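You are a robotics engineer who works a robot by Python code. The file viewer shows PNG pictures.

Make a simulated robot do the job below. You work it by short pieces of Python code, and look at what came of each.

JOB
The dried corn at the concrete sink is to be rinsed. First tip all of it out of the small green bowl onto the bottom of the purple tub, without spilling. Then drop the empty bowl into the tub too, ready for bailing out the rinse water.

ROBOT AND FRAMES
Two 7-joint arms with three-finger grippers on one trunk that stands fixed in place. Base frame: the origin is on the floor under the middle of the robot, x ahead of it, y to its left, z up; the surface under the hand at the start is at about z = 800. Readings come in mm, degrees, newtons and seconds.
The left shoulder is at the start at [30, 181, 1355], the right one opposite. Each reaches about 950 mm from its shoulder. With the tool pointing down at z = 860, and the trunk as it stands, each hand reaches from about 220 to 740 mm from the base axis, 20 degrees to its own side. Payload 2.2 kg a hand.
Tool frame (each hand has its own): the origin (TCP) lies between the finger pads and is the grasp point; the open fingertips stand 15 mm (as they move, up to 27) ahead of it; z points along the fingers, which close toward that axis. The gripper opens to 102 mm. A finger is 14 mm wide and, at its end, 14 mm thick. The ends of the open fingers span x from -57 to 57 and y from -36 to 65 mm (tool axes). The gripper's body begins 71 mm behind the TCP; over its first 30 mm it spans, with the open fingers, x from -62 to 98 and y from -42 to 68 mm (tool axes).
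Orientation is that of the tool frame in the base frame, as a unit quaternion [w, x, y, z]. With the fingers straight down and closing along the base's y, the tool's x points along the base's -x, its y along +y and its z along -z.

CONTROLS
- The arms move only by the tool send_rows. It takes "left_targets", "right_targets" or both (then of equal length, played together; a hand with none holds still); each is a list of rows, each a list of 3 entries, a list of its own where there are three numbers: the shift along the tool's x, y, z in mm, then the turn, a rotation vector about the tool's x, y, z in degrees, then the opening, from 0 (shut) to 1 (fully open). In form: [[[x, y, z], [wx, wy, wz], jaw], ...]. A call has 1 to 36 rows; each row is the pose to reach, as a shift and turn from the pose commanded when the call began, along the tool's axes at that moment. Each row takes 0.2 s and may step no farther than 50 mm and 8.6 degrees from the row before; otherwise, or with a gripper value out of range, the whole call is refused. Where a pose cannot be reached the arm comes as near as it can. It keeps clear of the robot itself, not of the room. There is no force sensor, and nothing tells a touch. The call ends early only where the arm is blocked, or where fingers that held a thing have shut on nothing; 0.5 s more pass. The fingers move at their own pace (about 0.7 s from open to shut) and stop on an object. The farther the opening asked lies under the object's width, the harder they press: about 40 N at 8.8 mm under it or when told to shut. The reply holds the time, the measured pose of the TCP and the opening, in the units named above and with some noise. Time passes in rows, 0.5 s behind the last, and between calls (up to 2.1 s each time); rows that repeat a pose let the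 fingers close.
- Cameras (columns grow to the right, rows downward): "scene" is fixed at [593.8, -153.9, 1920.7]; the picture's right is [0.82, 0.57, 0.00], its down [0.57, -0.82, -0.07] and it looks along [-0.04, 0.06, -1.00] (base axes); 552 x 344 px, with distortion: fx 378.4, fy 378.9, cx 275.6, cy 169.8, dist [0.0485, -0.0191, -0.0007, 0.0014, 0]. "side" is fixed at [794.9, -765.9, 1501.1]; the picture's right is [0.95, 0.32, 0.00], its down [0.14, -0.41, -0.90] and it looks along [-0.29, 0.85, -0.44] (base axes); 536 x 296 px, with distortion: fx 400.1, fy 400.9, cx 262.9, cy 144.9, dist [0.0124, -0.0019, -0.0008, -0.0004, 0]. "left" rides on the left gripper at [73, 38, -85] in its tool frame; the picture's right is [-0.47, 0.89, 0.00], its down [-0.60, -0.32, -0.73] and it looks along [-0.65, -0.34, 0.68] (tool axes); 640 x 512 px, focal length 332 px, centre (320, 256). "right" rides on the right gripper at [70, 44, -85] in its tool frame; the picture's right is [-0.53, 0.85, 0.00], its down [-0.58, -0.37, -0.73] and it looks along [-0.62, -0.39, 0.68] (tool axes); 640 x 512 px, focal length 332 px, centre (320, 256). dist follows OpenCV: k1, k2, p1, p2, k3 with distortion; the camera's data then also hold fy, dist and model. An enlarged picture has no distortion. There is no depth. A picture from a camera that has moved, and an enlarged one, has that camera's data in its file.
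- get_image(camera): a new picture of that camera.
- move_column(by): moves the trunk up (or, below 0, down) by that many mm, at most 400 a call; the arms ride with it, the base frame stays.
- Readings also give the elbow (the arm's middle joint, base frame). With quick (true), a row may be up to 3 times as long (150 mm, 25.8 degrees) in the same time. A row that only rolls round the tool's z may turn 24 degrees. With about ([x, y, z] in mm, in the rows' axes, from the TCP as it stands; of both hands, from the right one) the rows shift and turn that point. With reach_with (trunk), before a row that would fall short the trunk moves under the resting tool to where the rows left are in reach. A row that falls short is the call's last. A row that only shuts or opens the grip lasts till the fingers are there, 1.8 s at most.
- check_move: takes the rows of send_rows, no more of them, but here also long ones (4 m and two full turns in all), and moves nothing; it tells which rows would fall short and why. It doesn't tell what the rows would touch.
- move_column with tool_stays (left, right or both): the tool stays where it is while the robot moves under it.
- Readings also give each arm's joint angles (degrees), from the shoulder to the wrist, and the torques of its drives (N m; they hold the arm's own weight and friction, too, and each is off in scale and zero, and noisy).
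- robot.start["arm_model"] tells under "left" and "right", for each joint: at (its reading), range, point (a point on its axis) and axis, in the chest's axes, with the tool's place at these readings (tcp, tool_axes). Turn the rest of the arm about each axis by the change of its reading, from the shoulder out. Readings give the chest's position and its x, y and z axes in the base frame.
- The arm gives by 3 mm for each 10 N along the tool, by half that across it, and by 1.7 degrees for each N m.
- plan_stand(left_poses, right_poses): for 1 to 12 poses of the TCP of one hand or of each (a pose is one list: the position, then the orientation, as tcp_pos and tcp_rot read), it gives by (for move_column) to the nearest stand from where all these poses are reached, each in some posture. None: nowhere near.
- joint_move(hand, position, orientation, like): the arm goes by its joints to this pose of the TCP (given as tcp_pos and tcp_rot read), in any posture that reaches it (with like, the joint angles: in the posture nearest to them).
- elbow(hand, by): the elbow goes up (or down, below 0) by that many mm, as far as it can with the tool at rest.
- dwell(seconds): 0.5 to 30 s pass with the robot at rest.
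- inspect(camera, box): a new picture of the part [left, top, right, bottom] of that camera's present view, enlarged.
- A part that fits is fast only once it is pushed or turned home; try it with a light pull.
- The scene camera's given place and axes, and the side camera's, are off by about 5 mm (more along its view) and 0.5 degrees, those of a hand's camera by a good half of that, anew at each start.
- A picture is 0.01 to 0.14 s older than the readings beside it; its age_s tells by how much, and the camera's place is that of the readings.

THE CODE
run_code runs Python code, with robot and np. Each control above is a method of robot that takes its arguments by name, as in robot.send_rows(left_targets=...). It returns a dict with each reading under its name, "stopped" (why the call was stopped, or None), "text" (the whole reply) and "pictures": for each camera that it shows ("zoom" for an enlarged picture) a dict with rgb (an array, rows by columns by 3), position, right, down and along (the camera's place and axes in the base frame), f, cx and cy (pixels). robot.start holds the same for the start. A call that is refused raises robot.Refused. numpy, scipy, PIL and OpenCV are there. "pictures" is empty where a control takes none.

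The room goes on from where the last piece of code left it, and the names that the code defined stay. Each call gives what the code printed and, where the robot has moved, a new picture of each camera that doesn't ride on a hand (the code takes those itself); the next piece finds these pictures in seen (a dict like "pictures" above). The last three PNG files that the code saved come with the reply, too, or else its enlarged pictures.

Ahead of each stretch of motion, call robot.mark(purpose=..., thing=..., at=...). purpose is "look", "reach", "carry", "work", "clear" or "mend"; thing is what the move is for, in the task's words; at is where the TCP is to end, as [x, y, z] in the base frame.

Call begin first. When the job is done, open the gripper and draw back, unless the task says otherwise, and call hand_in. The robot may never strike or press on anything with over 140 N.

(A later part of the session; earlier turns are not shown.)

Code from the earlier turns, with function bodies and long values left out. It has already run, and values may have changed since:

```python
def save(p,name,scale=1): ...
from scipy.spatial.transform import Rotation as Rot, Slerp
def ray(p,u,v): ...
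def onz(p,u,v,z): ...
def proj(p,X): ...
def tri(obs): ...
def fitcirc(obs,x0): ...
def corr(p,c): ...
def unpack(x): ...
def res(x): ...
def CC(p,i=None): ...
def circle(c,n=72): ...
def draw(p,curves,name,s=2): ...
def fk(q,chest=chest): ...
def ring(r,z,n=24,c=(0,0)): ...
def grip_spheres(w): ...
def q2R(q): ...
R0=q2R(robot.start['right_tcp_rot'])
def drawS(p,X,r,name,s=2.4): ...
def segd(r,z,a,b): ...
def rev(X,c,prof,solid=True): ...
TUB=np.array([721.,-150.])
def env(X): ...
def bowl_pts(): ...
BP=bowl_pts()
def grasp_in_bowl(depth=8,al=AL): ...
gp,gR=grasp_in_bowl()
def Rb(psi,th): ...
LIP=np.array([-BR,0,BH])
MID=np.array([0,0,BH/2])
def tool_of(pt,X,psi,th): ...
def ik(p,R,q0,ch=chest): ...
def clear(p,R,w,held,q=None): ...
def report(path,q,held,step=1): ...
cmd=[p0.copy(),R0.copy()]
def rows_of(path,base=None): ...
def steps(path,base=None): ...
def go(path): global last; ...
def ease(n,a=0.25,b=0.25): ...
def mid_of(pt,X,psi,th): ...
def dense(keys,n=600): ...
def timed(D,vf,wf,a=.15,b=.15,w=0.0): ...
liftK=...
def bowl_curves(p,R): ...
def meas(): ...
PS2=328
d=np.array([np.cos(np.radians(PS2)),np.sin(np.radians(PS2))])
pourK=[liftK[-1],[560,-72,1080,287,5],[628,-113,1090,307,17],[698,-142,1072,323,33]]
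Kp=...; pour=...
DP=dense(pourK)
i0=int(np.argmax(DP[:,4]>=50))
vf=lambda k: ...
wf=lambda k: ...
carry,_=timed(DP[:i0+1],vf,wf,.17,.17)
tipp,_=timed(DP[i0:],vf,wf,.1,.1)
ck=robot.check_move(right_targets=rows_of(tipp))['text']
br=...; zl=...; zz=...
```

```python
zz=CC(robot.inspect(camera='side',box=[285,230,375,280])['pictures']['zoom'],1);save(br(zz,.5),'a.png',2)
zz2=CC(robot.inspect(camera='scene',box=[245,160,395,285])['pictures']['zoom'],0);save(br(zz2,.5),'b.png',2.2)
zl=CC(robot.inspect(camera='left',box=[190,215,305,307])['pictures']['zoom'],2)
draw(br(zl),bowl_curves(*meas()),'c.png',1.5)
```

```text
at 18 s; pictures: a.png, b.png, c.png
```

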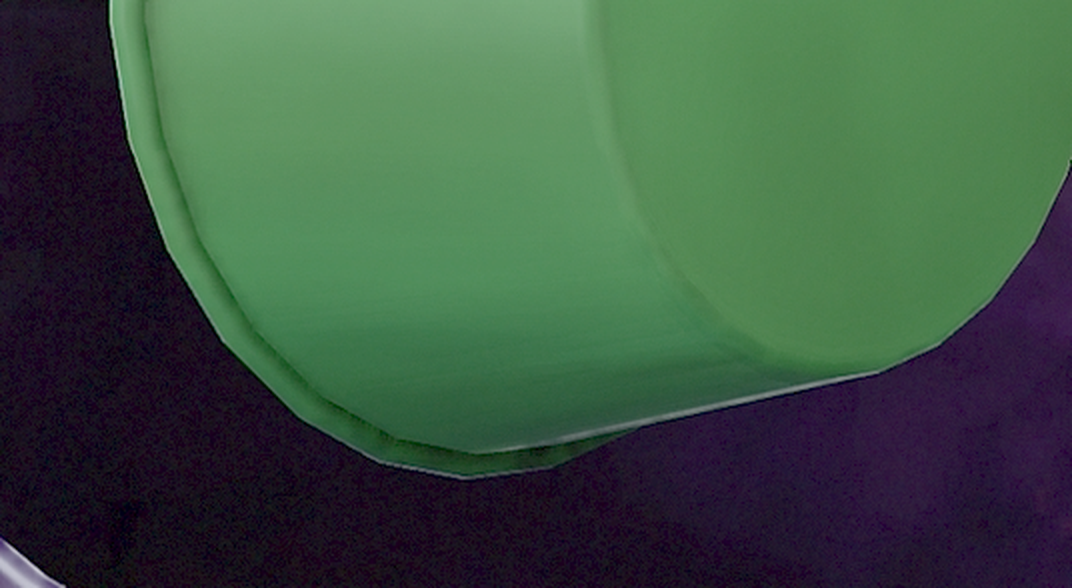

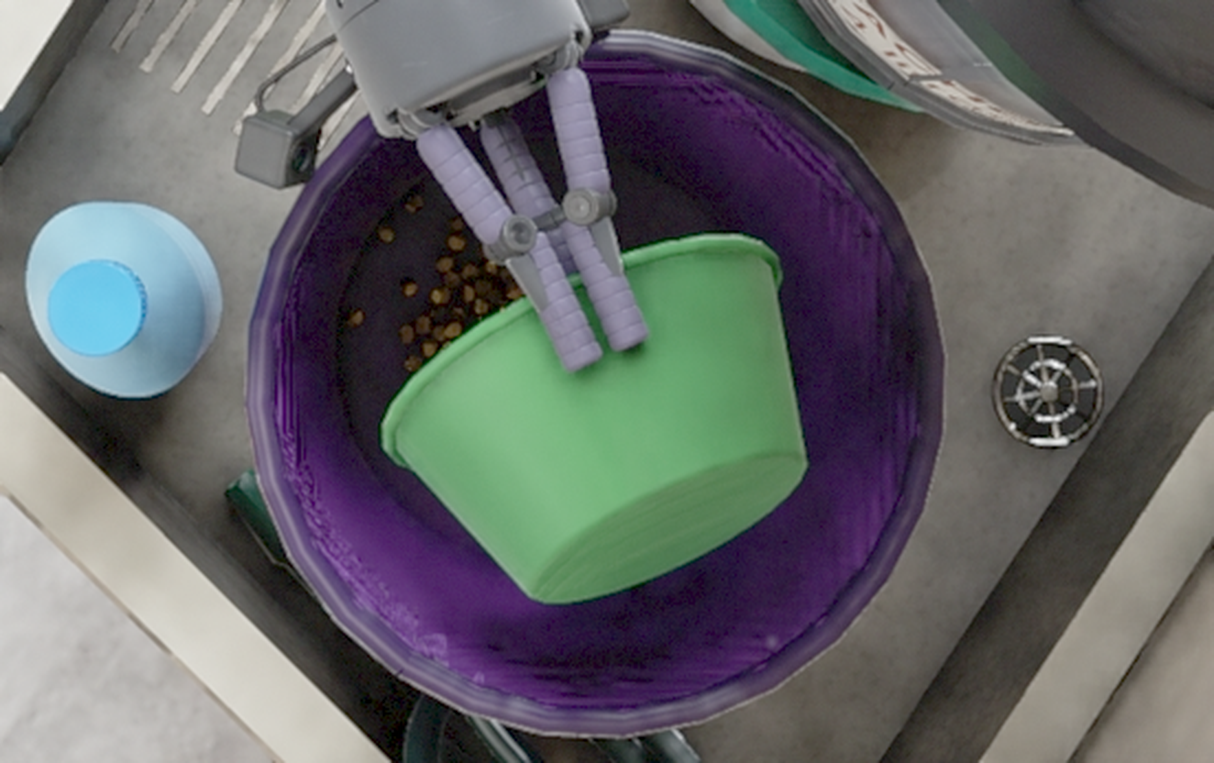

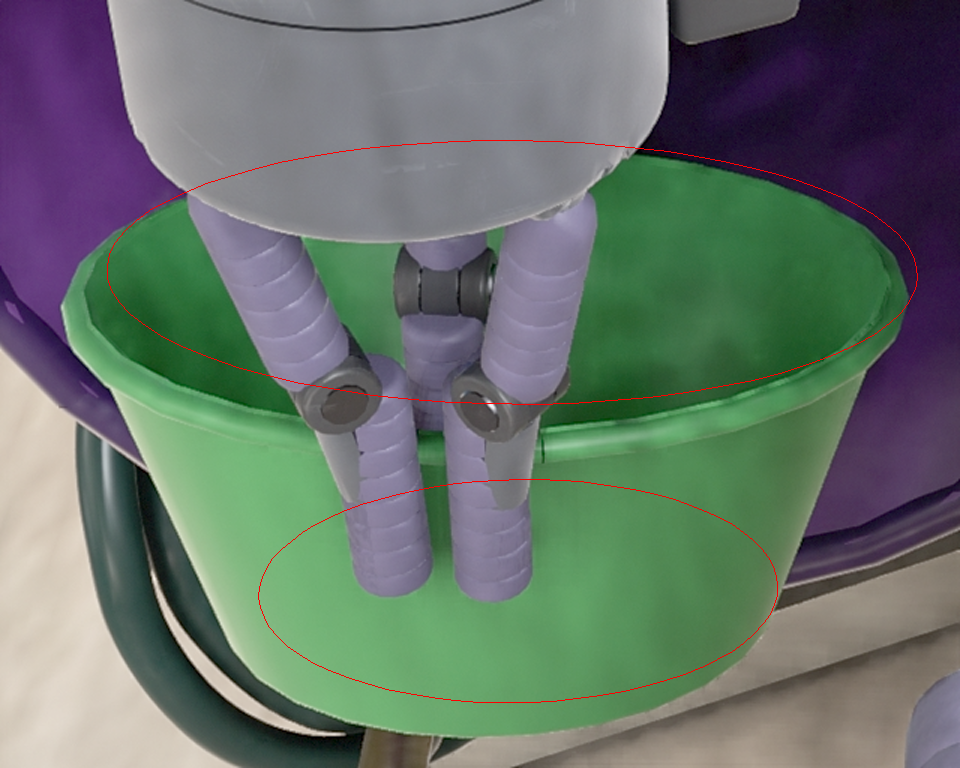

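```python
from scipy.optimize import minimize
def place(psi,th,xy,zlow=820):
    R=Rb(psi,th);zm=((BP-MID)@R.T)[:,2].min()
    return [xy[0],xy[1],zlow-zm,psi,th]
for psi in (200,220,240,260):
    for th in (6,10,14,18):
        def f(xy):
            k=place(psi,th,xy);p,R=tool_of(MID,k[:3],psi,th)
            S,N=grip_spheres(30);X=p+S[:,:3]@R.T
            Rw=R@gR.T;Xb=p-Rw@gp+BP@Rw.T
            return -min((env(X)['tub']-S[:,3]).min(),env(Xb)['tub'].min())
        s=minimize(f,TUB-15*np.array([np.cos(np.radians(psi)),np.sin(np.radians(psi))]),method='Nelder-Mead',options=dict(xatol=.5,fatol=.1))
        k=place(psi,th,s.x);p,R=tool_of(MID,k[:3],psi,th);q,e=ik(p,R,np.array([0,55,25,50,-10,55,20.]))
        print(psi,th,np.round(k[:3]),p.round(),round(-s.fun,1),q.round(),round(e,1),clear(p,R,30,True,q)[:3])
```

```text
200 6 [ 742. -144.  864.] [ 671. -169.  902.] 4.9 [  8.  61.  40.  37. -27.  31.  82.] 0.0 [(5, 'tub', 'bowl'), (39, 'bottle', 'body'), (62, 'bucket', 'cam')]
200 10 [ 736. -145.  867.] [ 668. -170.  911.] 9.1 [  7.  63.  36.  38. -28.  36.  83.] 0.0 [(9, 'tub', 'bowl'), (44, 'bottle', 'body'), (59, 'bucket', 'cam')]
200 14 [ 730. -148.  871.] [ 664. -171.  919.] 14.0 [  6.  64.  33.  38. -27.  42.  83.] 0.0 [(14, 'tub', 'bowl'), (48, 'bottle', 'body'), (58, 'bucket', 'cam')]
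200 18 [ 724. -148.  874.] [ 662. -171.  927.] 18.6 [  5.  67.  30.  37. -27.  48.  83.] 0.0 [(19, 'tub', 'body'), (53, 'bottle', 'body'), (55, 'bucket', 'cam')]
220 6 [ 738. -136.  864.] [ 680. -184.  902.] 5.0 [ 10.  67.  29.  40. -18.  34.  52.] 0.0 [(5, 'tub', 'bowl'), (42, 'bottle', 'body'), (61, 'bucket', 'bowl')]
220 10 [ 732. -139.  867.] [ 677. -186.  911.] 9.1 [  9.  67.  29.  39. -21.  39.  56.] 0.0 [(9, 'tub', 'bowl'), (47, 'bottle', 'body'), (63, 'bucket', 'bowl')]
220 14 [ 728. -144.  871.] [ 675. -189.  919.] 14.0 [  8.  68.  27.  38. -24.  44.  58.] 0.0 [(14, 'tub', 'body'), (50, 'bottle', 'body'), (66, 'bucket', 'bowl')]
220 18 [ 723. -148.  874.] [ 673. -190.  927.] 18.6 [  7.  70.  25.  36. -26.  49.  60.] 0.0 [(19, 'tub', 'bowl'), (55, 'bottle', 'body'), (69, 'bucket', 'bowl')]
240 6 [ 733. -131.  864.] [ 695. -197.  902.] 4.9 [ 12.  75.  20.  35. -11.  43.  25.] 0.0 [(5, 'tub', 'bowl'), (56, 'bucket', 'bowl'), (58, 'bottle', 'body')]
240 10 [ 729. -136.  867.] [ 692. -199.  911.] 9.1 [ 10.  74.  20.  35. -16.  45.  30.] 0.0 [(9, 'tub', 'bowl'), (59, 'bucket', 'bowl'), (60, 'bottle', 'body')]
240 14 [ 726. -142.  871.] [ 691. -202.  919.] 14.0 [  9.  74.  20.  34. -21.  49.  34.] 0.0 [(14, 'tub', 'body'), (63, 'bucket', 'bowl'), (64, 'bottle', 'body')]
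240 18 [ 722. -147.  874.] [ 689. -204.  927.] 18.6 [  8.  75.  19.  33. -25.  53.  37.] 0.0 [(19, 'tub', 'body'), (64, 'tap', 'box'), (66, 'bottle', 'body')]
260 6 [ 725. -128.  864.] [ 712. -203.  902.] 5.0 [12. 89.  7. 24. -9. 57.  2.] 0.0 [(5, 'tub', 'bowl'), (52, 'bucket', 'bowl'), (52, 'tap', 'wrist')]
260 10 [ 724. -134.  867.] [ 711. -206.  911.] 9.1 [ 11.  86.   9.  26. -13.  56.   6.] 0.0 [(9, 'tub', 'bowl'), (55, 'tap', 'box'), (56, 'bucket', 'bowl')]
260 14 [ 723. -141.  871.] [ 711. -210.  919.] 14.0 [ 10.  85.   9.  26. -18.  57.  10.] 0.0 [(14, 'tub', 'body'), (55, 'tap', 'box'), (62, 'bucket', 'bowl')]
260 18 [ 722. -147.  874.] [ 711. -212.  927.] 18.6 [  8.  84.  10.  26. -23.  58.  14.] 0.0 [(19, 'tub', 'bowl'), (57, 'tap', 'box'), (67, 'bucket', 'bowl')]
at 18 s; pictures: none, as the robot has not moved
```

```python
backK=[pourK[-1],pourK[-2],[*pourK[-3][:3],327,80],[726,-153,995,320,60],[723,-153,982,302,41],[722,-152,962,274,27],[723,-148,925,250,19],[726,-142,872,240,14]]
print(np.round(backK))
back,Kb=timed(dense(backK),lambda k:20,lambda k:7.6,.1,.15)
print(len(back),steps(back))
q=report(back,np.array(last['right_joint angles']),True)
print(robot.check_move(right_targets=rows_of(back))['text'])
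```

```text
[[ 739. -162. 1048.  328.  116.]
 [ 746. -165. 1022.  328.   98.]
 [ 748. -167. 1002.  327.   80.]
 [ 726. -153.  995.  320.   60.]
 [ 723. -153.  982.  302.   41.]
 [ 722. -152.  962.  274.   27.]
 [ 723. -148.  925.  250.   19.]
 [ 726. -142.  872.  240.   14.]]
26 [(2, 1.4), (6, 4.2), (11, 6.9), (13, 7.0), (13, 7.0), (11, 7.2), (6, 7.4), (2, 7.3), (3, 7.3), (6, 7.4), (9, 7.3), (11, 7.2), (11, 7.2), (10, 7.3), (10, 7.3), (10, 7.3), (11, 7.3), (11, 7.2), (13, 7.1), (15, 6.7), (17, 5.9), (19, 4.4), (17, 3.0), (12, 1.9), (7, 1.1), (2, 0.4)]
0 [ 689. -130. 1106.] [  -8.   54.   66.   36. -145.   87.   58.] 0.0 [(21, 'tub', 'cam'), (43, 'bucket', 'box'), (48, 'bin', 'box')]
1 [ 694. -133. 1104.] [  -8.   53.   62.   42. -143.   84.   58.] 0.0 [(25, 'tub', 'cam'), (47, 'bucket', 'box'), (48, 'bin', 'box')]
2 [ 703. -139. 1100.] [  -9.   51.   58.   48. -139.   78.   58.] 0.0 [(32, 'tub', 'cam'), (47, 'bin', 'box'), (49, 'bottle', 'cam')]
3 [ 713. -145. 1095.] [  -8.   50.   52.   53. -135.   71.   56.] 0.0 [(38, 'tub', 'bowl'), (47, 'bin', 'box'), (49, 'bottle', 'cam')]
4 [ 724. -152. 1090.] [  -8.   50.   47.   56. -130.   64.   52.] 0.0 [(36, 'tub', 'bowl'), (45, 'bin', 'box'), (51, 'bottle', 'cam')]
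5 [ 733. -157. 1086.] [  -7.   50.   42.   58. -123.   57.   47.] 0.0 [(35, 'tub', 'bowl'), (45, 'bin', 'box'), (56, 'bottle', 'cam')]
6 [ 737. -159. 1083.] [  -7.   51.   37.   60. -114.   51.   40.] 0.0 [(38, 'tub', 'bowl'), (43, 'bin', 'box'), (63, 'bottle', 'cam')]
7 [ 737. -160. 1081.] [  -7.   52.   31.   61. -103.   47.   32.] 0.0 [(40, 'tub', 'bowl'), (42, 'bin', 'box'), (65, 'bucket', 'bowl')]
8 [ 736. -161. 1079.] [ -7.  54.  27.  60. -91.  46.  23.] 0.0 [(36, 'bin', 'wrist'), (37, 'tub', 'bowl'), (60, 'bucket', 'bowl')]
9 [ 738. -165. 1075.] [ -7.  57.  22.  58. -78.  46.  15.] 0.0 [(31, 'bin', 'wrist'), (36, 'tub', 'bowl'), (58, 'bucket', 'bowl')]
10 [ 741. -172. 1069.] [ -5.  61.  18.  54. -67.  48.   7.] 0.0 [(32, 'bin', 'wrist'), (36, 'tub', 'bowl'), (60, 'bucket', 'bowl')]
11 [ 743. -180. 1063.] [ -4.  65.  16.  49. -57.  52.   2.] 0.0 [(36, 'tub', 'bowl'), (39, 'bin', 'wrist'), (63, 'bucket', 'bowl')]
12 [ 744. -188. 1055.] [ -3.  68.  13.  43. -49.  55.  -1.] 0.0 [(37, 'tub', 'bowl'), (51, 'bin', 'wrist'), (65, 'bucket', 'bowl')]
13 [ 743. -195. 1048.] [ -1.  71.  12.  38. -44.  59.  -2.] 0.0 [(37, 'tub', 'bowl'), (65, 'bin', 'wrist'), (67, 'bucket', 'bowl')]
14 [ 739. -201. 1041.] [ -0.  73.  12.  34. -39.  62.  -0.] 0.0 [(36, 'tub', 'bowl'), (66, 'bucket', 'bowl'), (67, 'tap', 'knuckle')]
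15 [ 734. -205. 1034.] [  1.  74.  12.  31. -35.  64.   3.] 0.0 [(35, 'tub', 'bowl'), (62, 'tap', 'body'), (66, 'bucket', 'bowl')]
16 [ 727. -208. 1026.] [  2.  74.  14.  29. -32.  65.   7.] 0.0 [(34, 'tub', 'bowl'), (60, 'tap', 'body'), (65, 'bucket', 'bowl')]
17 [ 720. -210. 1017.] [  3.  73.  16.  29. -30.  64.  12.] 0.0 [(33, 'tub', 'bowl'), (60, 'tap', 'body'), (65, 'bucket', 'bowl')]
18 [ 713. -211. 1007.] [  4.  72.  18.  29. -28.  63.  17.] 0.0 [(31, 'tub', 'bowl'), (59, 'tap', 'box'), (64, 'bucket', 'bowl')]
19 [ 706. -211.  994.] [  5.  70.  21.  29. -26.  61.  22.] 0.0 [(29, 'tub', 'bowl'), (56, 'tap', 'box'), (64, 'bucket', 'bowl')]
20 [ 700. -209.  978.] [  6.  70.  23.  29. -24.  58.  27.] 0.0 [(26, 'tub', 'bowl'), (55, 'tap', 'box'), (64, 'bucket', 'bowl')]
21 [ 696. -207.  959.] [  7.  70.  24.  29. -23.  56.  30.] 0.0 [(22, 'tub', 'bowl'), (56, 'tap', 'box'), (63, 'bucket', 'bowl')]
22 [ 694. -205.  942.] [  8.  71.  25.  29. -22.  53.  31.] 0.0 [(19, 'tub', 'bowl'), (58, 'tap', 'box'), (63, 'bucket', 'bowl')]
23 [ 692. -203.  930.] [  9.  72.  25.  28. -21.  52.  32.] 0.0 [(16, 'tub', 'bowl'), (61, 'tap', 'box'), (63, 'bucket', 'bowl')]
24 [ 692. -202.  923.] [  9.  73.  25.  28. -20.  51.  33.] 0.0 [(14, 'tub', 'bowl'), (63, 'bucket', 'bowl'), (64, 'tap', 'box')]
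25 [ 691. -202.  920.] [  9.  73.  25.  28. -20.  51.  33.] 0.0 [(14, 'tub', 'bowl'), (63, 'bucket', 'bowl'), (64, 'bottle', 'body')]
every row is in reach
at 18 s; pictures: scene, side
```

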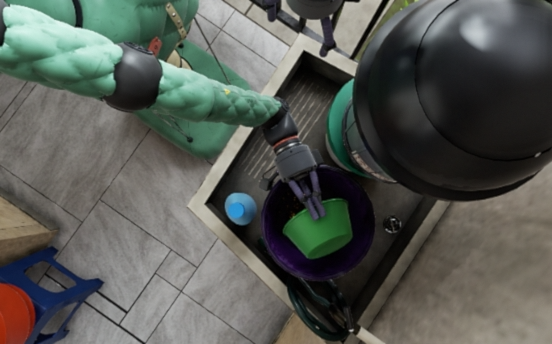

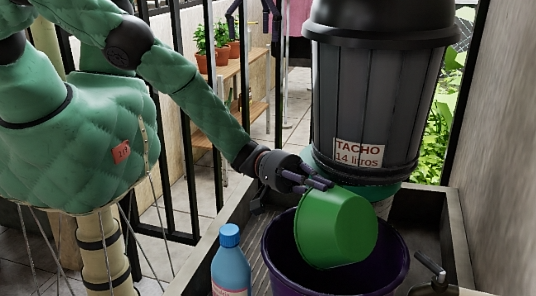

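```python
robot.mark(purpose='carry',thing='empty green bowl into the purple tub',at=back[-1][0].round(0).tolist())
go(back)
zz2=CC(robot.inspect(camera='scene',box=[245,160,395,285])['pictures']['zoom'],0);save(br(zz2,.5),'a.png',2.2)
zl=CC(robot.inspect(camera='left',box=[150,120,370,296])['pictures']['zoom'],2);save(br(zl),'b.png',1.5)
r5=CC(robot.get_image(camera='right')['pictures']['right'],3);save(br(r5),'c.png',1.5)
```

```text
t: 23.7
left_tcp_pos: [485.5, 103.1, 1341.0]
left_tcp_rot: [-0.001, 0.0, 1.0, 0.0]
left_gripper_width: 99.9
left_joint angles: [-18.3, 18.0, 4.4, 101.1, -21.2, 64.5, 28.8]
left_joint torques: [-4.38, -17.12, -14.57, -10.7, -0.01, 0.08, 0.16]
left_elbow: [184.9, 245.1, 1686.5]
right_tcp_pos: [690.8, -203.1, 923.7]
right_tcp_rot: [0.009, 0.259, 0.965, 0.037]
right_gripper_width: 4.7
right_joint angles: [9.0, 70.6, 25.5, 31.3, -20.8, 49.4, 33.8]
right_joint torques: [-10.89, -22.79, -12.86, -4.21, 0.29, -0.13, 0.17]
right_elbow: [384.8, -236.0, 1341.4]
right joints allow a turn about the tool's z of: [140.0, -200.0]
trunk travel left (down, up): [-439.0, 101.0]
chest position: [5.3, 0.6, 1354.9]
chest axes: [[1.0, 0.0, -0.0038], [0.0, 1.0, 0.0002], [0.0038, -0.0002, 1.0]]
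stopped None
err [-0.4 -0.9  3.4] [-0.07  0.16 -0.04]
at 24 s; pictures: scene, side, a.png, b.png, c.png
```

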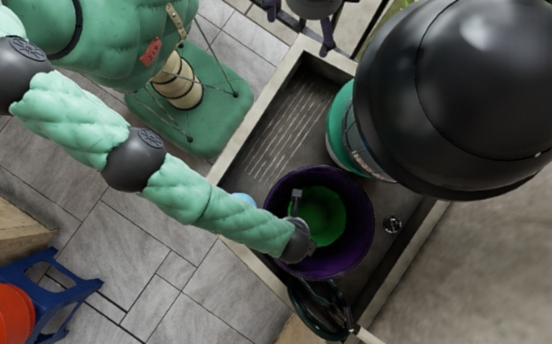

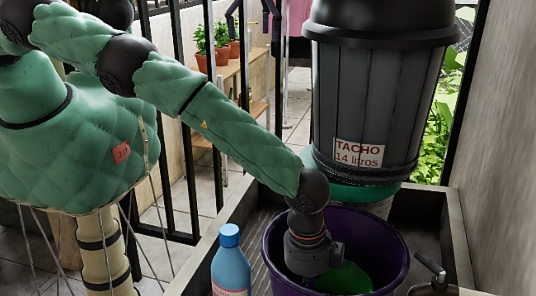

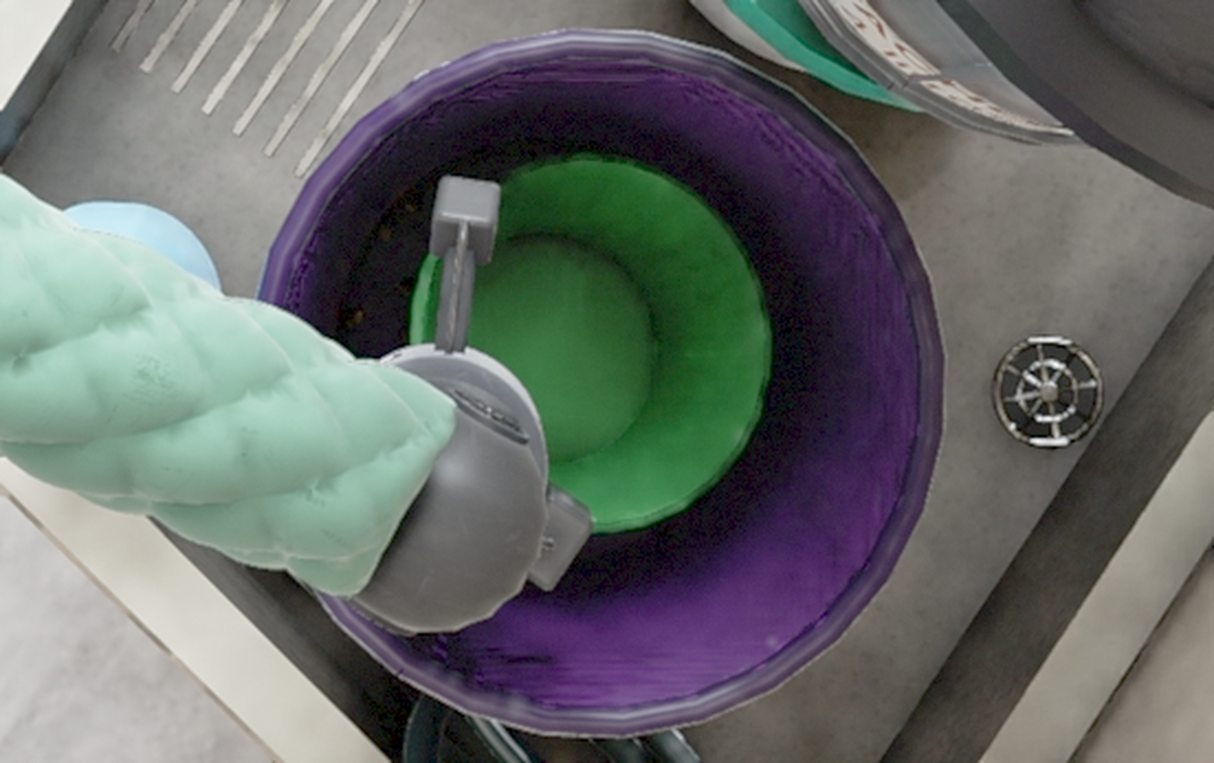

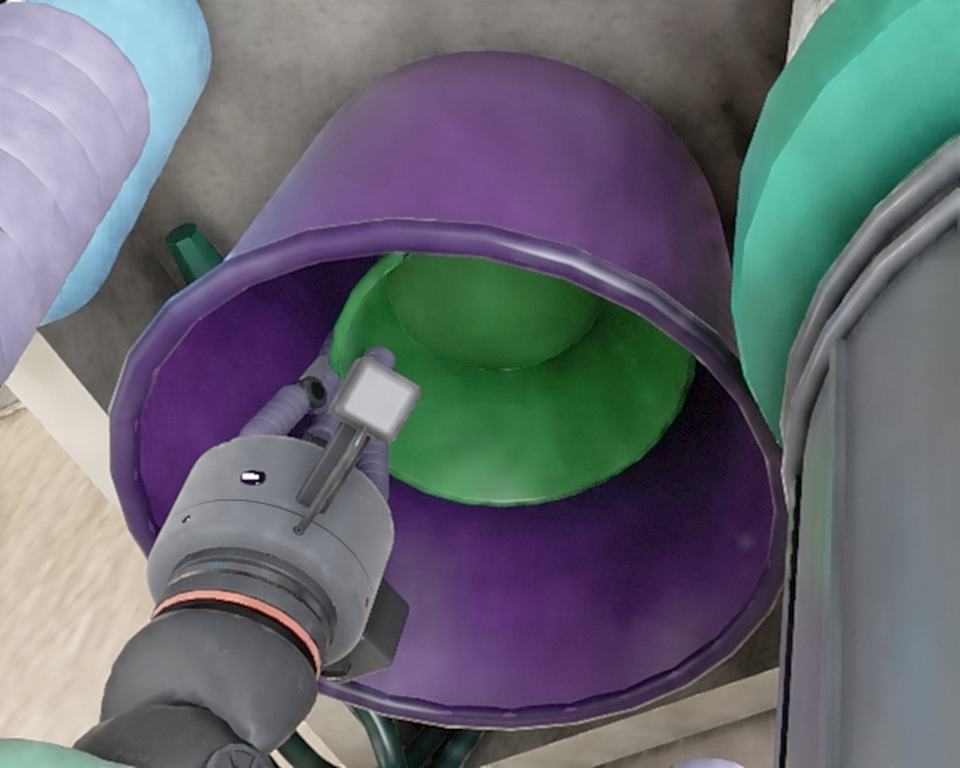

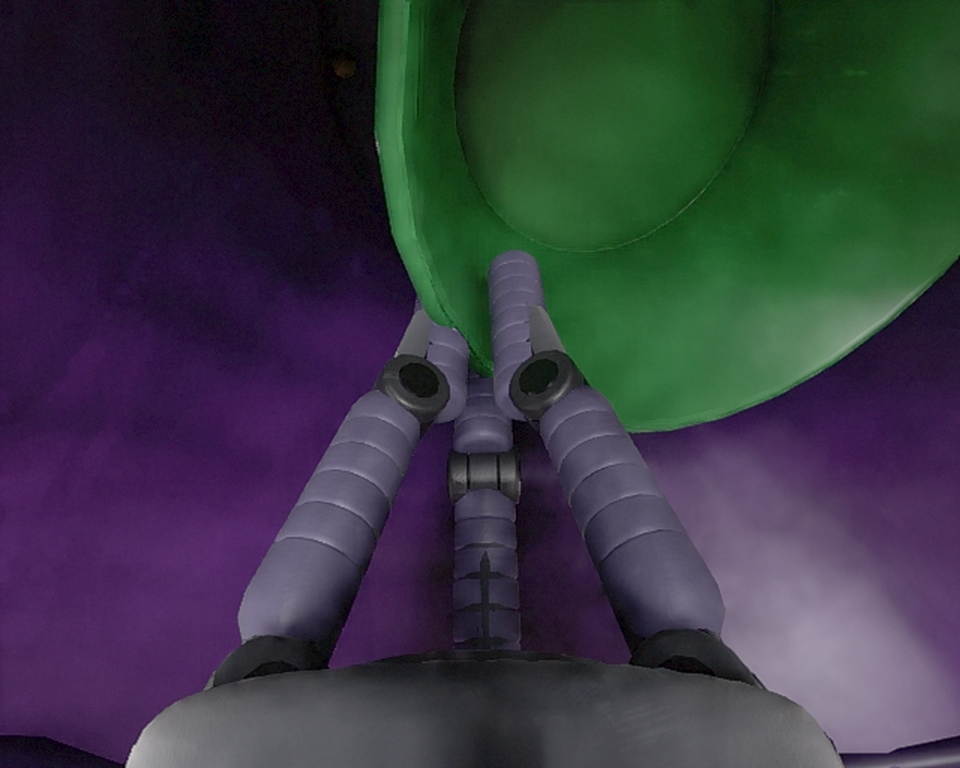

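```python
pr,Rr=cmd[0].copy(),cmd[1].copy()
print(clear(pr,Rr,46,False)[:2])
pe=np.array([590.,-250.,1200.])
robot.mark(purpose='clear',thing='empty green bowl',at=pe.tolist())
go([(pr,Rr,0.42)])
zz2=CC(robot.inspect(camera='scene',box=[245,160,395,285])['pictures']['zoom'],0);save(br(zz2,.5),'a.png',2.2)
r6=CC(robot.get_image(camera='right')['pictures']['right'],3);save(br(r6),'c.png',1.5)
c1=pr+np.array([0,6,170]);c2=pe+np.array([70,35,-45])
sl=Slerp([0,1],Rot.from_matrix([Rr,R0]))
out=[]
for u in ease(12,.3,.25):
    p=(1-u)**3*pr+3*u*(1-u)**2*c1+3*u*u*(1-u)*c2+u**3*pe
    out.append((p,sl(0.5*max(0,(u-.3)/.7)).as_matrix(),float(np.interp(p[2],[1060,1180],[.42,1]))))
print(steps(out));q=report(out,np.array(last['right_joint angles']),False)
print(robot.check_move(right_targets=rows_of(out))['text'])
```

```text
[(14, 'tub', 'body'), (62, 'bottle', 'knuckle')]
t: 24.8
left_tcp_pos: [485.4, 103.1, 1341.0]
left_tcp_rot: [-0.001, 0.0, 1.0, 0.0]
left_gripper_width: 99.9
left_joint angles: [-18.3, 18.0, 4.4, 101.1, -21.2, 64.5, 28.8]
left_joint torques: [-3.96, -16.23, -15.03, -10.84, 0.01, 0.13, 0.15]
left_elbow: [184.9, 245.1, 1686.5]
right_tcp_pos: [690.6, -202.7, 923.6]
right_tcp_rot: [0.009, 0.259, 0.965, 0.037]
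right_gripper_width: 40.5
right_joint angles: [9.0, 70.7, 25.4, 31.3, -20.7, 49.5, 33.8]
right_joint torques: [-11.02, -22.13, -12.65, -4.09, 0.21, -0.1, 0.09]
right_elbow: [379.9, -233.2, 1341.6]
right joints allow a turn about the tool's z of: [140.0, -200.0]
trunk travel left (down, up): [-439.0, 101.0]
chest position: [5.1, 0.6, 1355.0]
chest axes: [[1.0, 0.0, -0.0037], [0.0, 1.0, 0.0002], [0.0037, -0.0002, 1.0]]
stopped None
err [-0.6 -0.5  3.3] [-0.07  0.16 -0.04]
[(8, 0.0), (23, 0.0), (36, 0.0), (44, 0.0), (40, 1.5), (35, 2.5), (31, 2.5), (29, 2.5), (29, 2.5), (24, 2.1), (15, 1.2), (5, 0.4)]
0 [ 691. -202.  928.] [  9.  72.  24.  30. -20.  50.  33.] 0.0 [(17, 'tub', 'body'), (63, 'tap', 'box'), (64, 'bottle', 'knuckle')]
1 [ 691. -201.  951.] [  8.  68.  26.  33. -20.  51.  34.] 0.0 [(24, 'tub', 'body'), (61, 'tap', 'box'), (64, 'bottle', 'knuckle')]
2 [ 689. -201.  987.] [  7.  62.  27.  37. -20.  51.  35.] 0.0 [(29, 'tub', 'knuckle'), (63, 'tap', 'box'), (66, 'bottle', 'knuckle')]
3 [ 685. -202. 1031.] [  6.  55.  28.  41. -20.  53.  36.] 0.0 [(37, 'tub', 'finger'), (70, 'tap', 'box'), (75, 'bottle', 'finger')]
4 [ 678. -205. 1070.] [  5.  50.  29.  45. -20.  54.  35.] 0.0 [(49, 'tub', 'finger'), (75, 'bottle', 'knuckle'), (88, 'tap', 'box')]
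5 [ 668. -210. 1103.] [  4.  45.  29.  49. -20.  55.  33.] 0.0 [(68, 'bottle', 'finger'), (71, 'tub', 'finger'), (102, 'tap', 'knuckle')]
6 [ 656. -216. 1131.] [  4.  40.  29.  53. -20.  56.  30.] 0.0 [(69, 'bottle', 'finger'), (99, 'tub', 'finger'), (112, 'tap', 'finger')]
7 [ 641. -224. 1154.] [  4.  35.  30.  57. -21.  57.  28.] 0.0 [(82, 'bottle', 'finger'), (126, 'tap', 'finger'), (126, 'tub', 'finger')]
8 [ 623. -233. 1175.] [  4.  31.  30.  62. -21.  57.  26.] 0.0 [(102, 'bottle', 'finger'), (145, 'tap', 'finger'), (150, 'tub', 'finger')]
9 [ 605. -242. 1189.] [  4.  27.  30.  66. -21.  57.  24.] 0.0 [(118, 'bottle', 'finger'), (165, 'tap', 'finger'), (167, 'tub', 'finger')]
10 [ 594. -248. 1197.] [  5.  25.  30.  69. -21.  56.  22.] 0.0 [(127, 'bottle', 'finger'), (176, 'tub', 'finger'), (177, 'tap', 'finger')]
11 [ 590. -250. 1200.] [  5.  24.  29.  70. -22.  56.  22.] 0.0 [(130, 'bottle', 'finger'), (180, 'tub', 'finger'), (182, 'tap', 'finger')]
every row is in reach
at 26 s; pictures: scene, side, a.png, c.png
```

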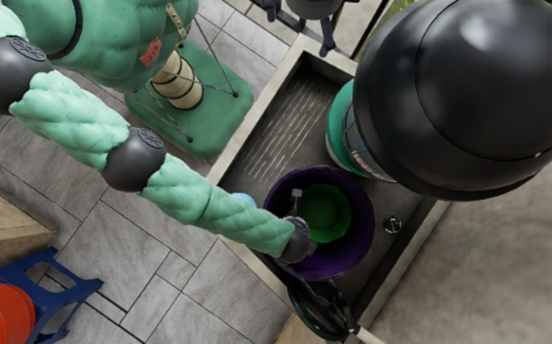

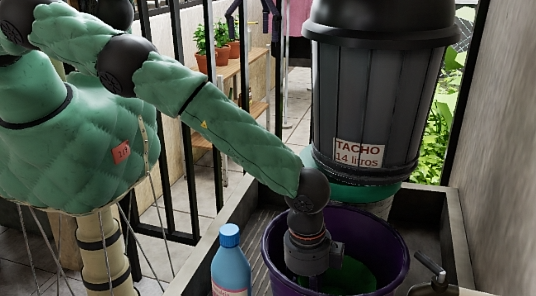

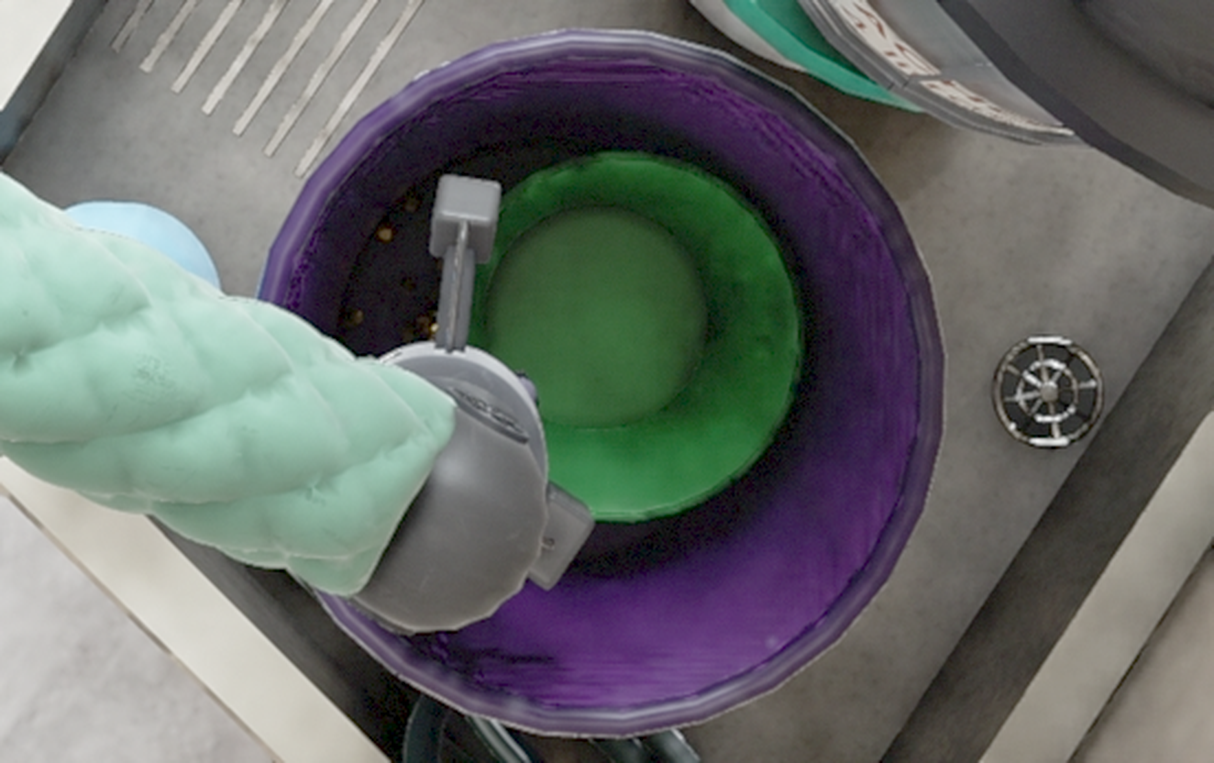

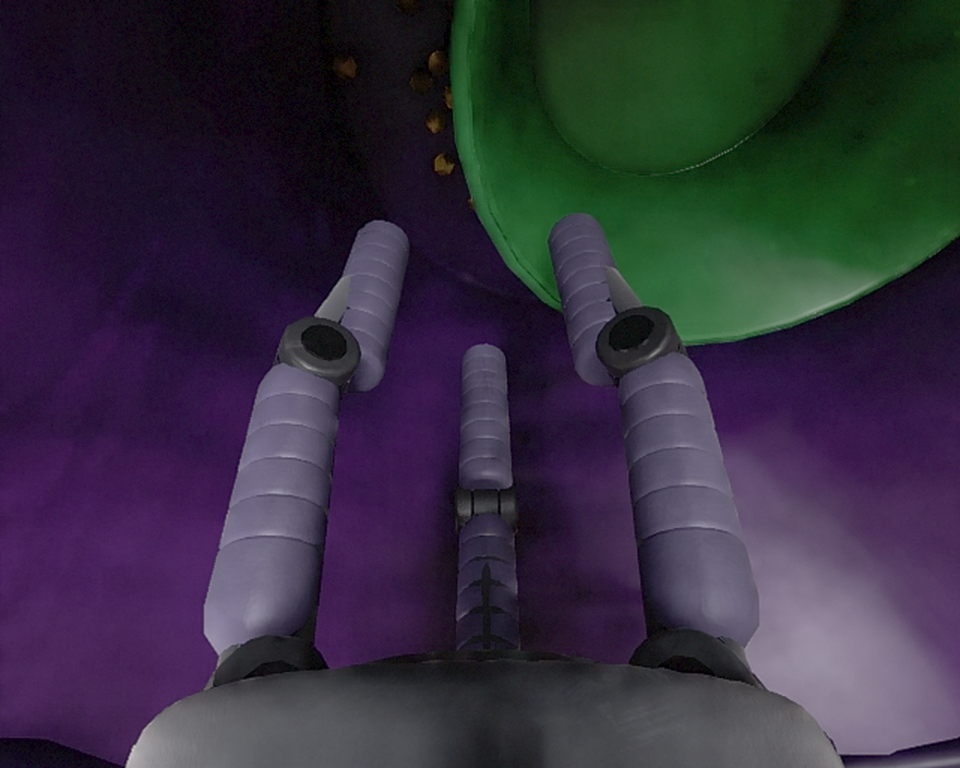

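```python
robot.mark(purpose='clear',thing='purple tub',at=pe.tolist())
go(out)
zf=CC(robot.inspect(camera='scene',box=[180,30,460,330])['pictures']['zoom'],0);draw(br(zf,.6),[circle([721,-150,1000,138.7]),circle([546,-235,1053,18])],'a.png',2.6)
zf2=CC(robot.inspect(camera='scene',box=[245,160,395,285])['pictures']['zoom'],0);save(br(zf2,.5),'b.png',2.2)
zl=CC(robot.inspect(camera='left',box=[70,0,470,320])['pictures']['zoom'],2);save(br(zl),'c.png',1.6)
```

```text
t: 30.2
left_tcp_pos: [485.4, 102.8, 1341.0]
left_tcp_rot: [-0.001, 0.0, 1.0, 0.001]
left_gripper_width: 99.9
left_joint angles: [-18.2, 18.1, 4.4, 101.0, -21.2, 64.4, 28.8]
left_joint torques: [-4.07, -17.12, -15.36, -10.54, 0.0, 0.04, 0.14]
left_elbow: [188.8, 246.0, 1688.8]
right_tcp_pos: [588.5, -250.2, 1201.6]
right_tcp_rot: [0.006, 0.133, 0.991, 0.021]
right_gripper_width: 99.5
right_joint angles: [4.7, 18.6, 38.4, 64.2, -21.0, 57.9, 21.4]
right_joint torques: [-8.81, -16.61, -13.16, -4.6, 0.06, 0.07, 0.17]
right_elbow: [268.5, -282.2, 1582.1]
right joints allow a turn about the tool's z of: [150.0, -190.0]
trunk travel left (down, up): [-439.0, 101.0]
chest position: [3.6, -0.9, 1355.1]
chest axes: [[1.0, 0.0, -0.0032], [0.0, 1.0, 0.0005], [0.0032, -0.0005, 1.0]]
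stopped None
err [-1.5 -0.2  1.6] [ 0.19 -0.18 -0.3 ]
at 30 s; pictures: scene, side, a.png, b.png, c.png
```

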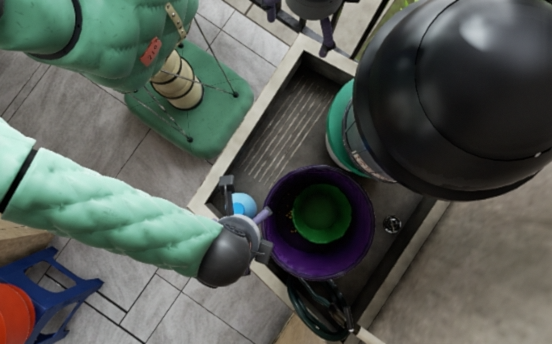

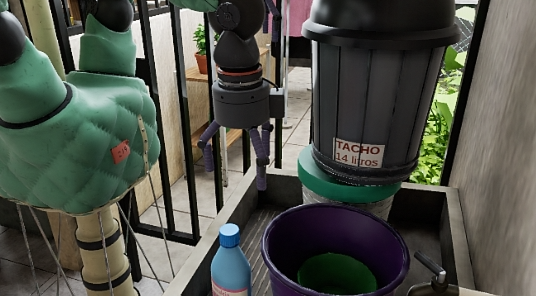

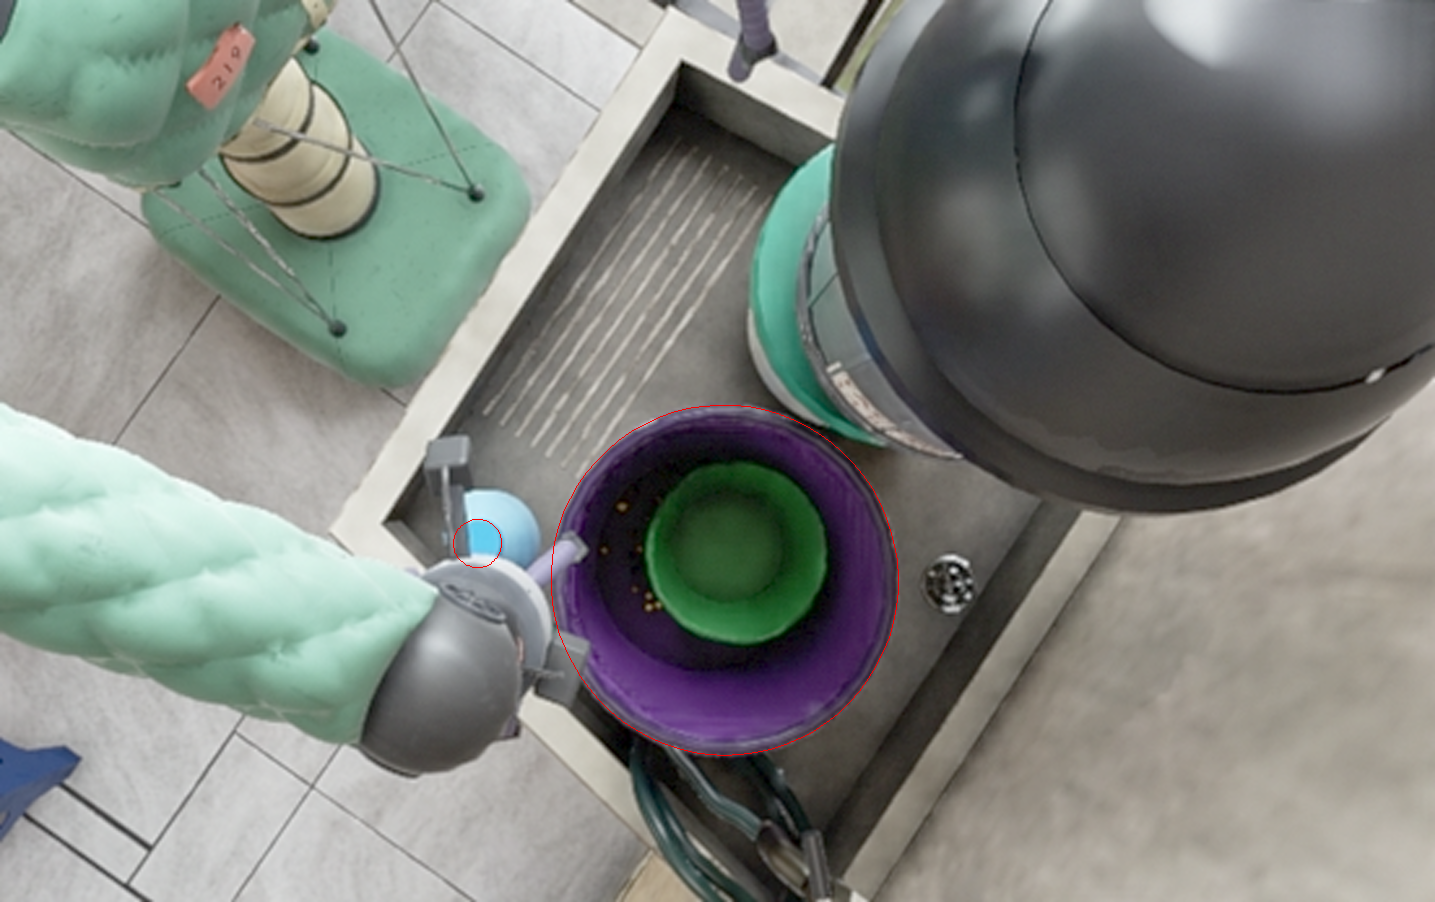

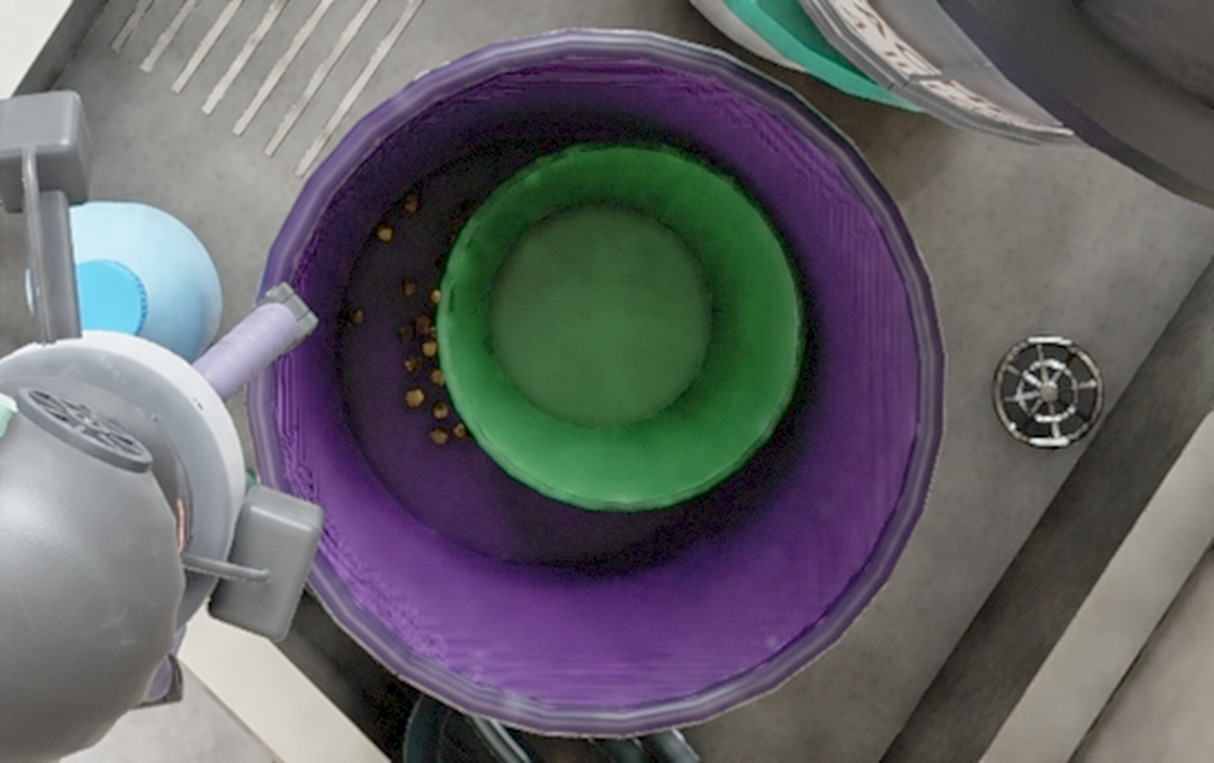

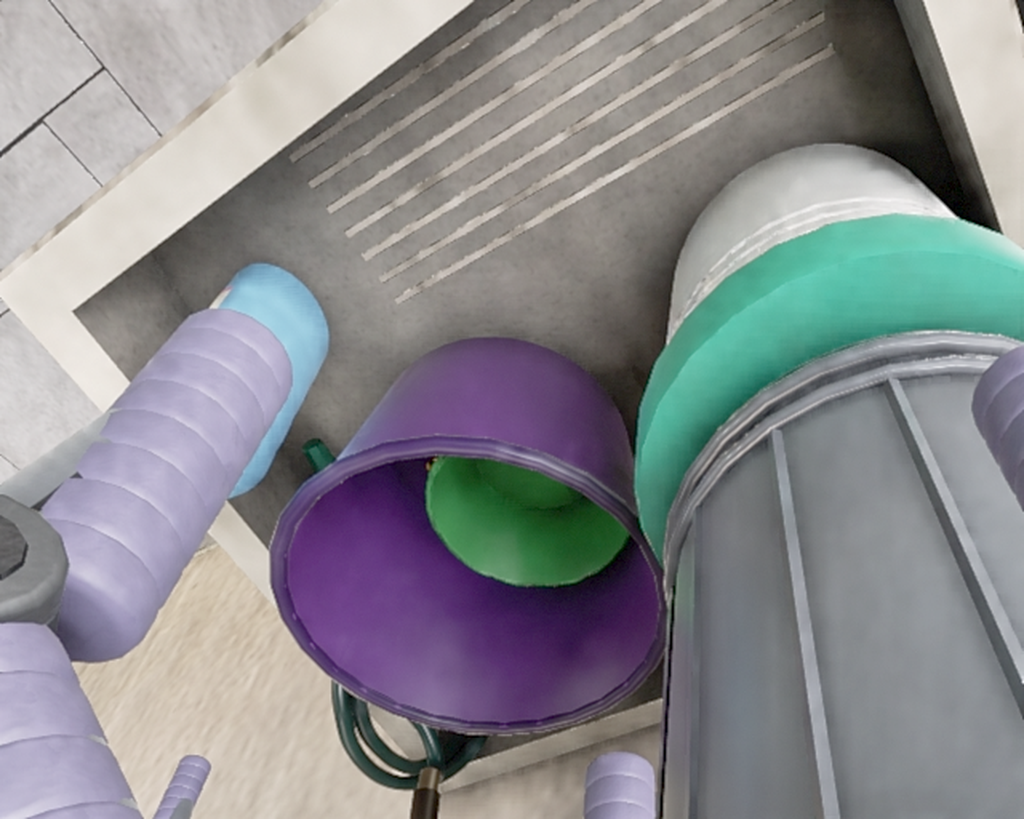

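```python
def cen(p):
    a=p['rgb'].astype(float);m=(a[...,1]>1.4*a[...,0]+3)&(a[...,1]>1.4*a[...,2]+3);m[:55]=0;m[260:]=0;m[:,:150]=0
    ys,xs=np.nonzero(m);return round(xs.mean(),1),round(ys.mean(),1),len(xs)
rr=robot.inspect(camera='scene',box=[245,160,395,285]);zf3=CC(rr['pictures']['zoom'],0)
print(rr.get('t'),cen(zf2),cen(zf3));save(br(zf3,.5),'b.png',2.2)
```

```text
None (np.float64(281.5), np.float64(148.3), 22231) (np.float64(281.5), np.float64(148.3), 22231)
at 30 s; pictures: b.png
```

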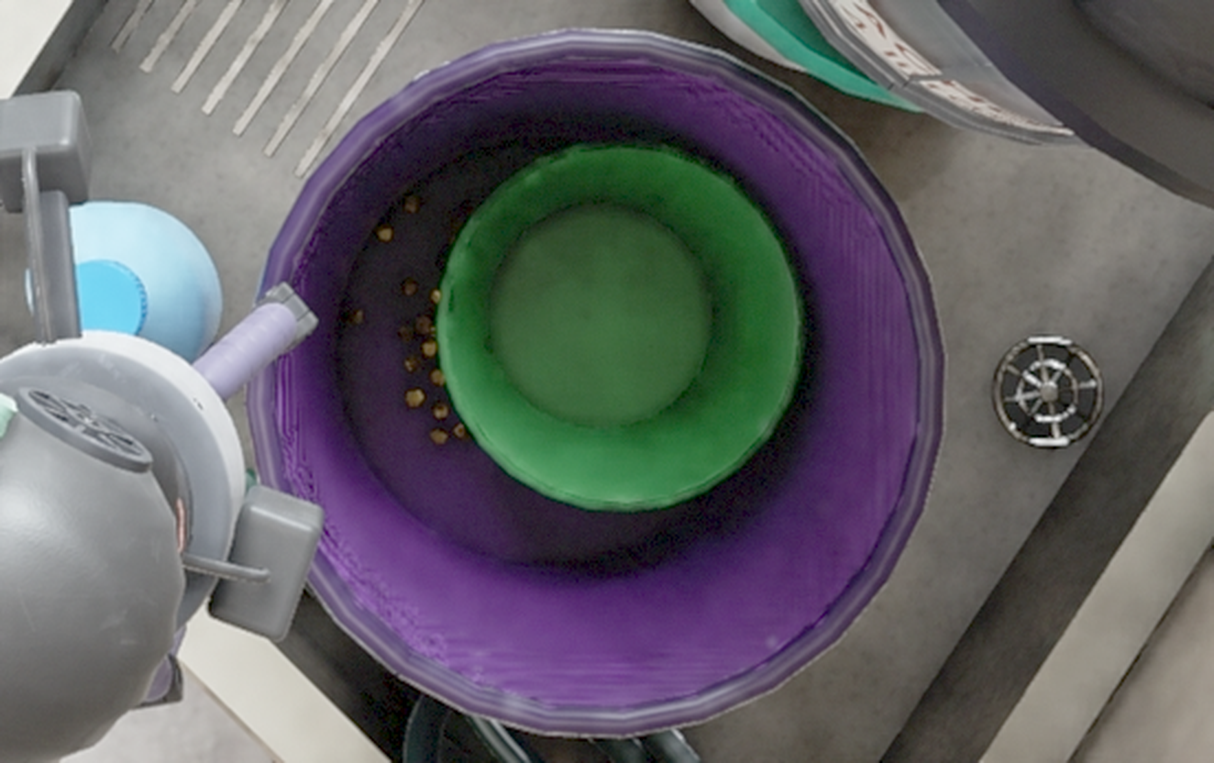

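Request:
hand_in()

```text
Handed in.
```

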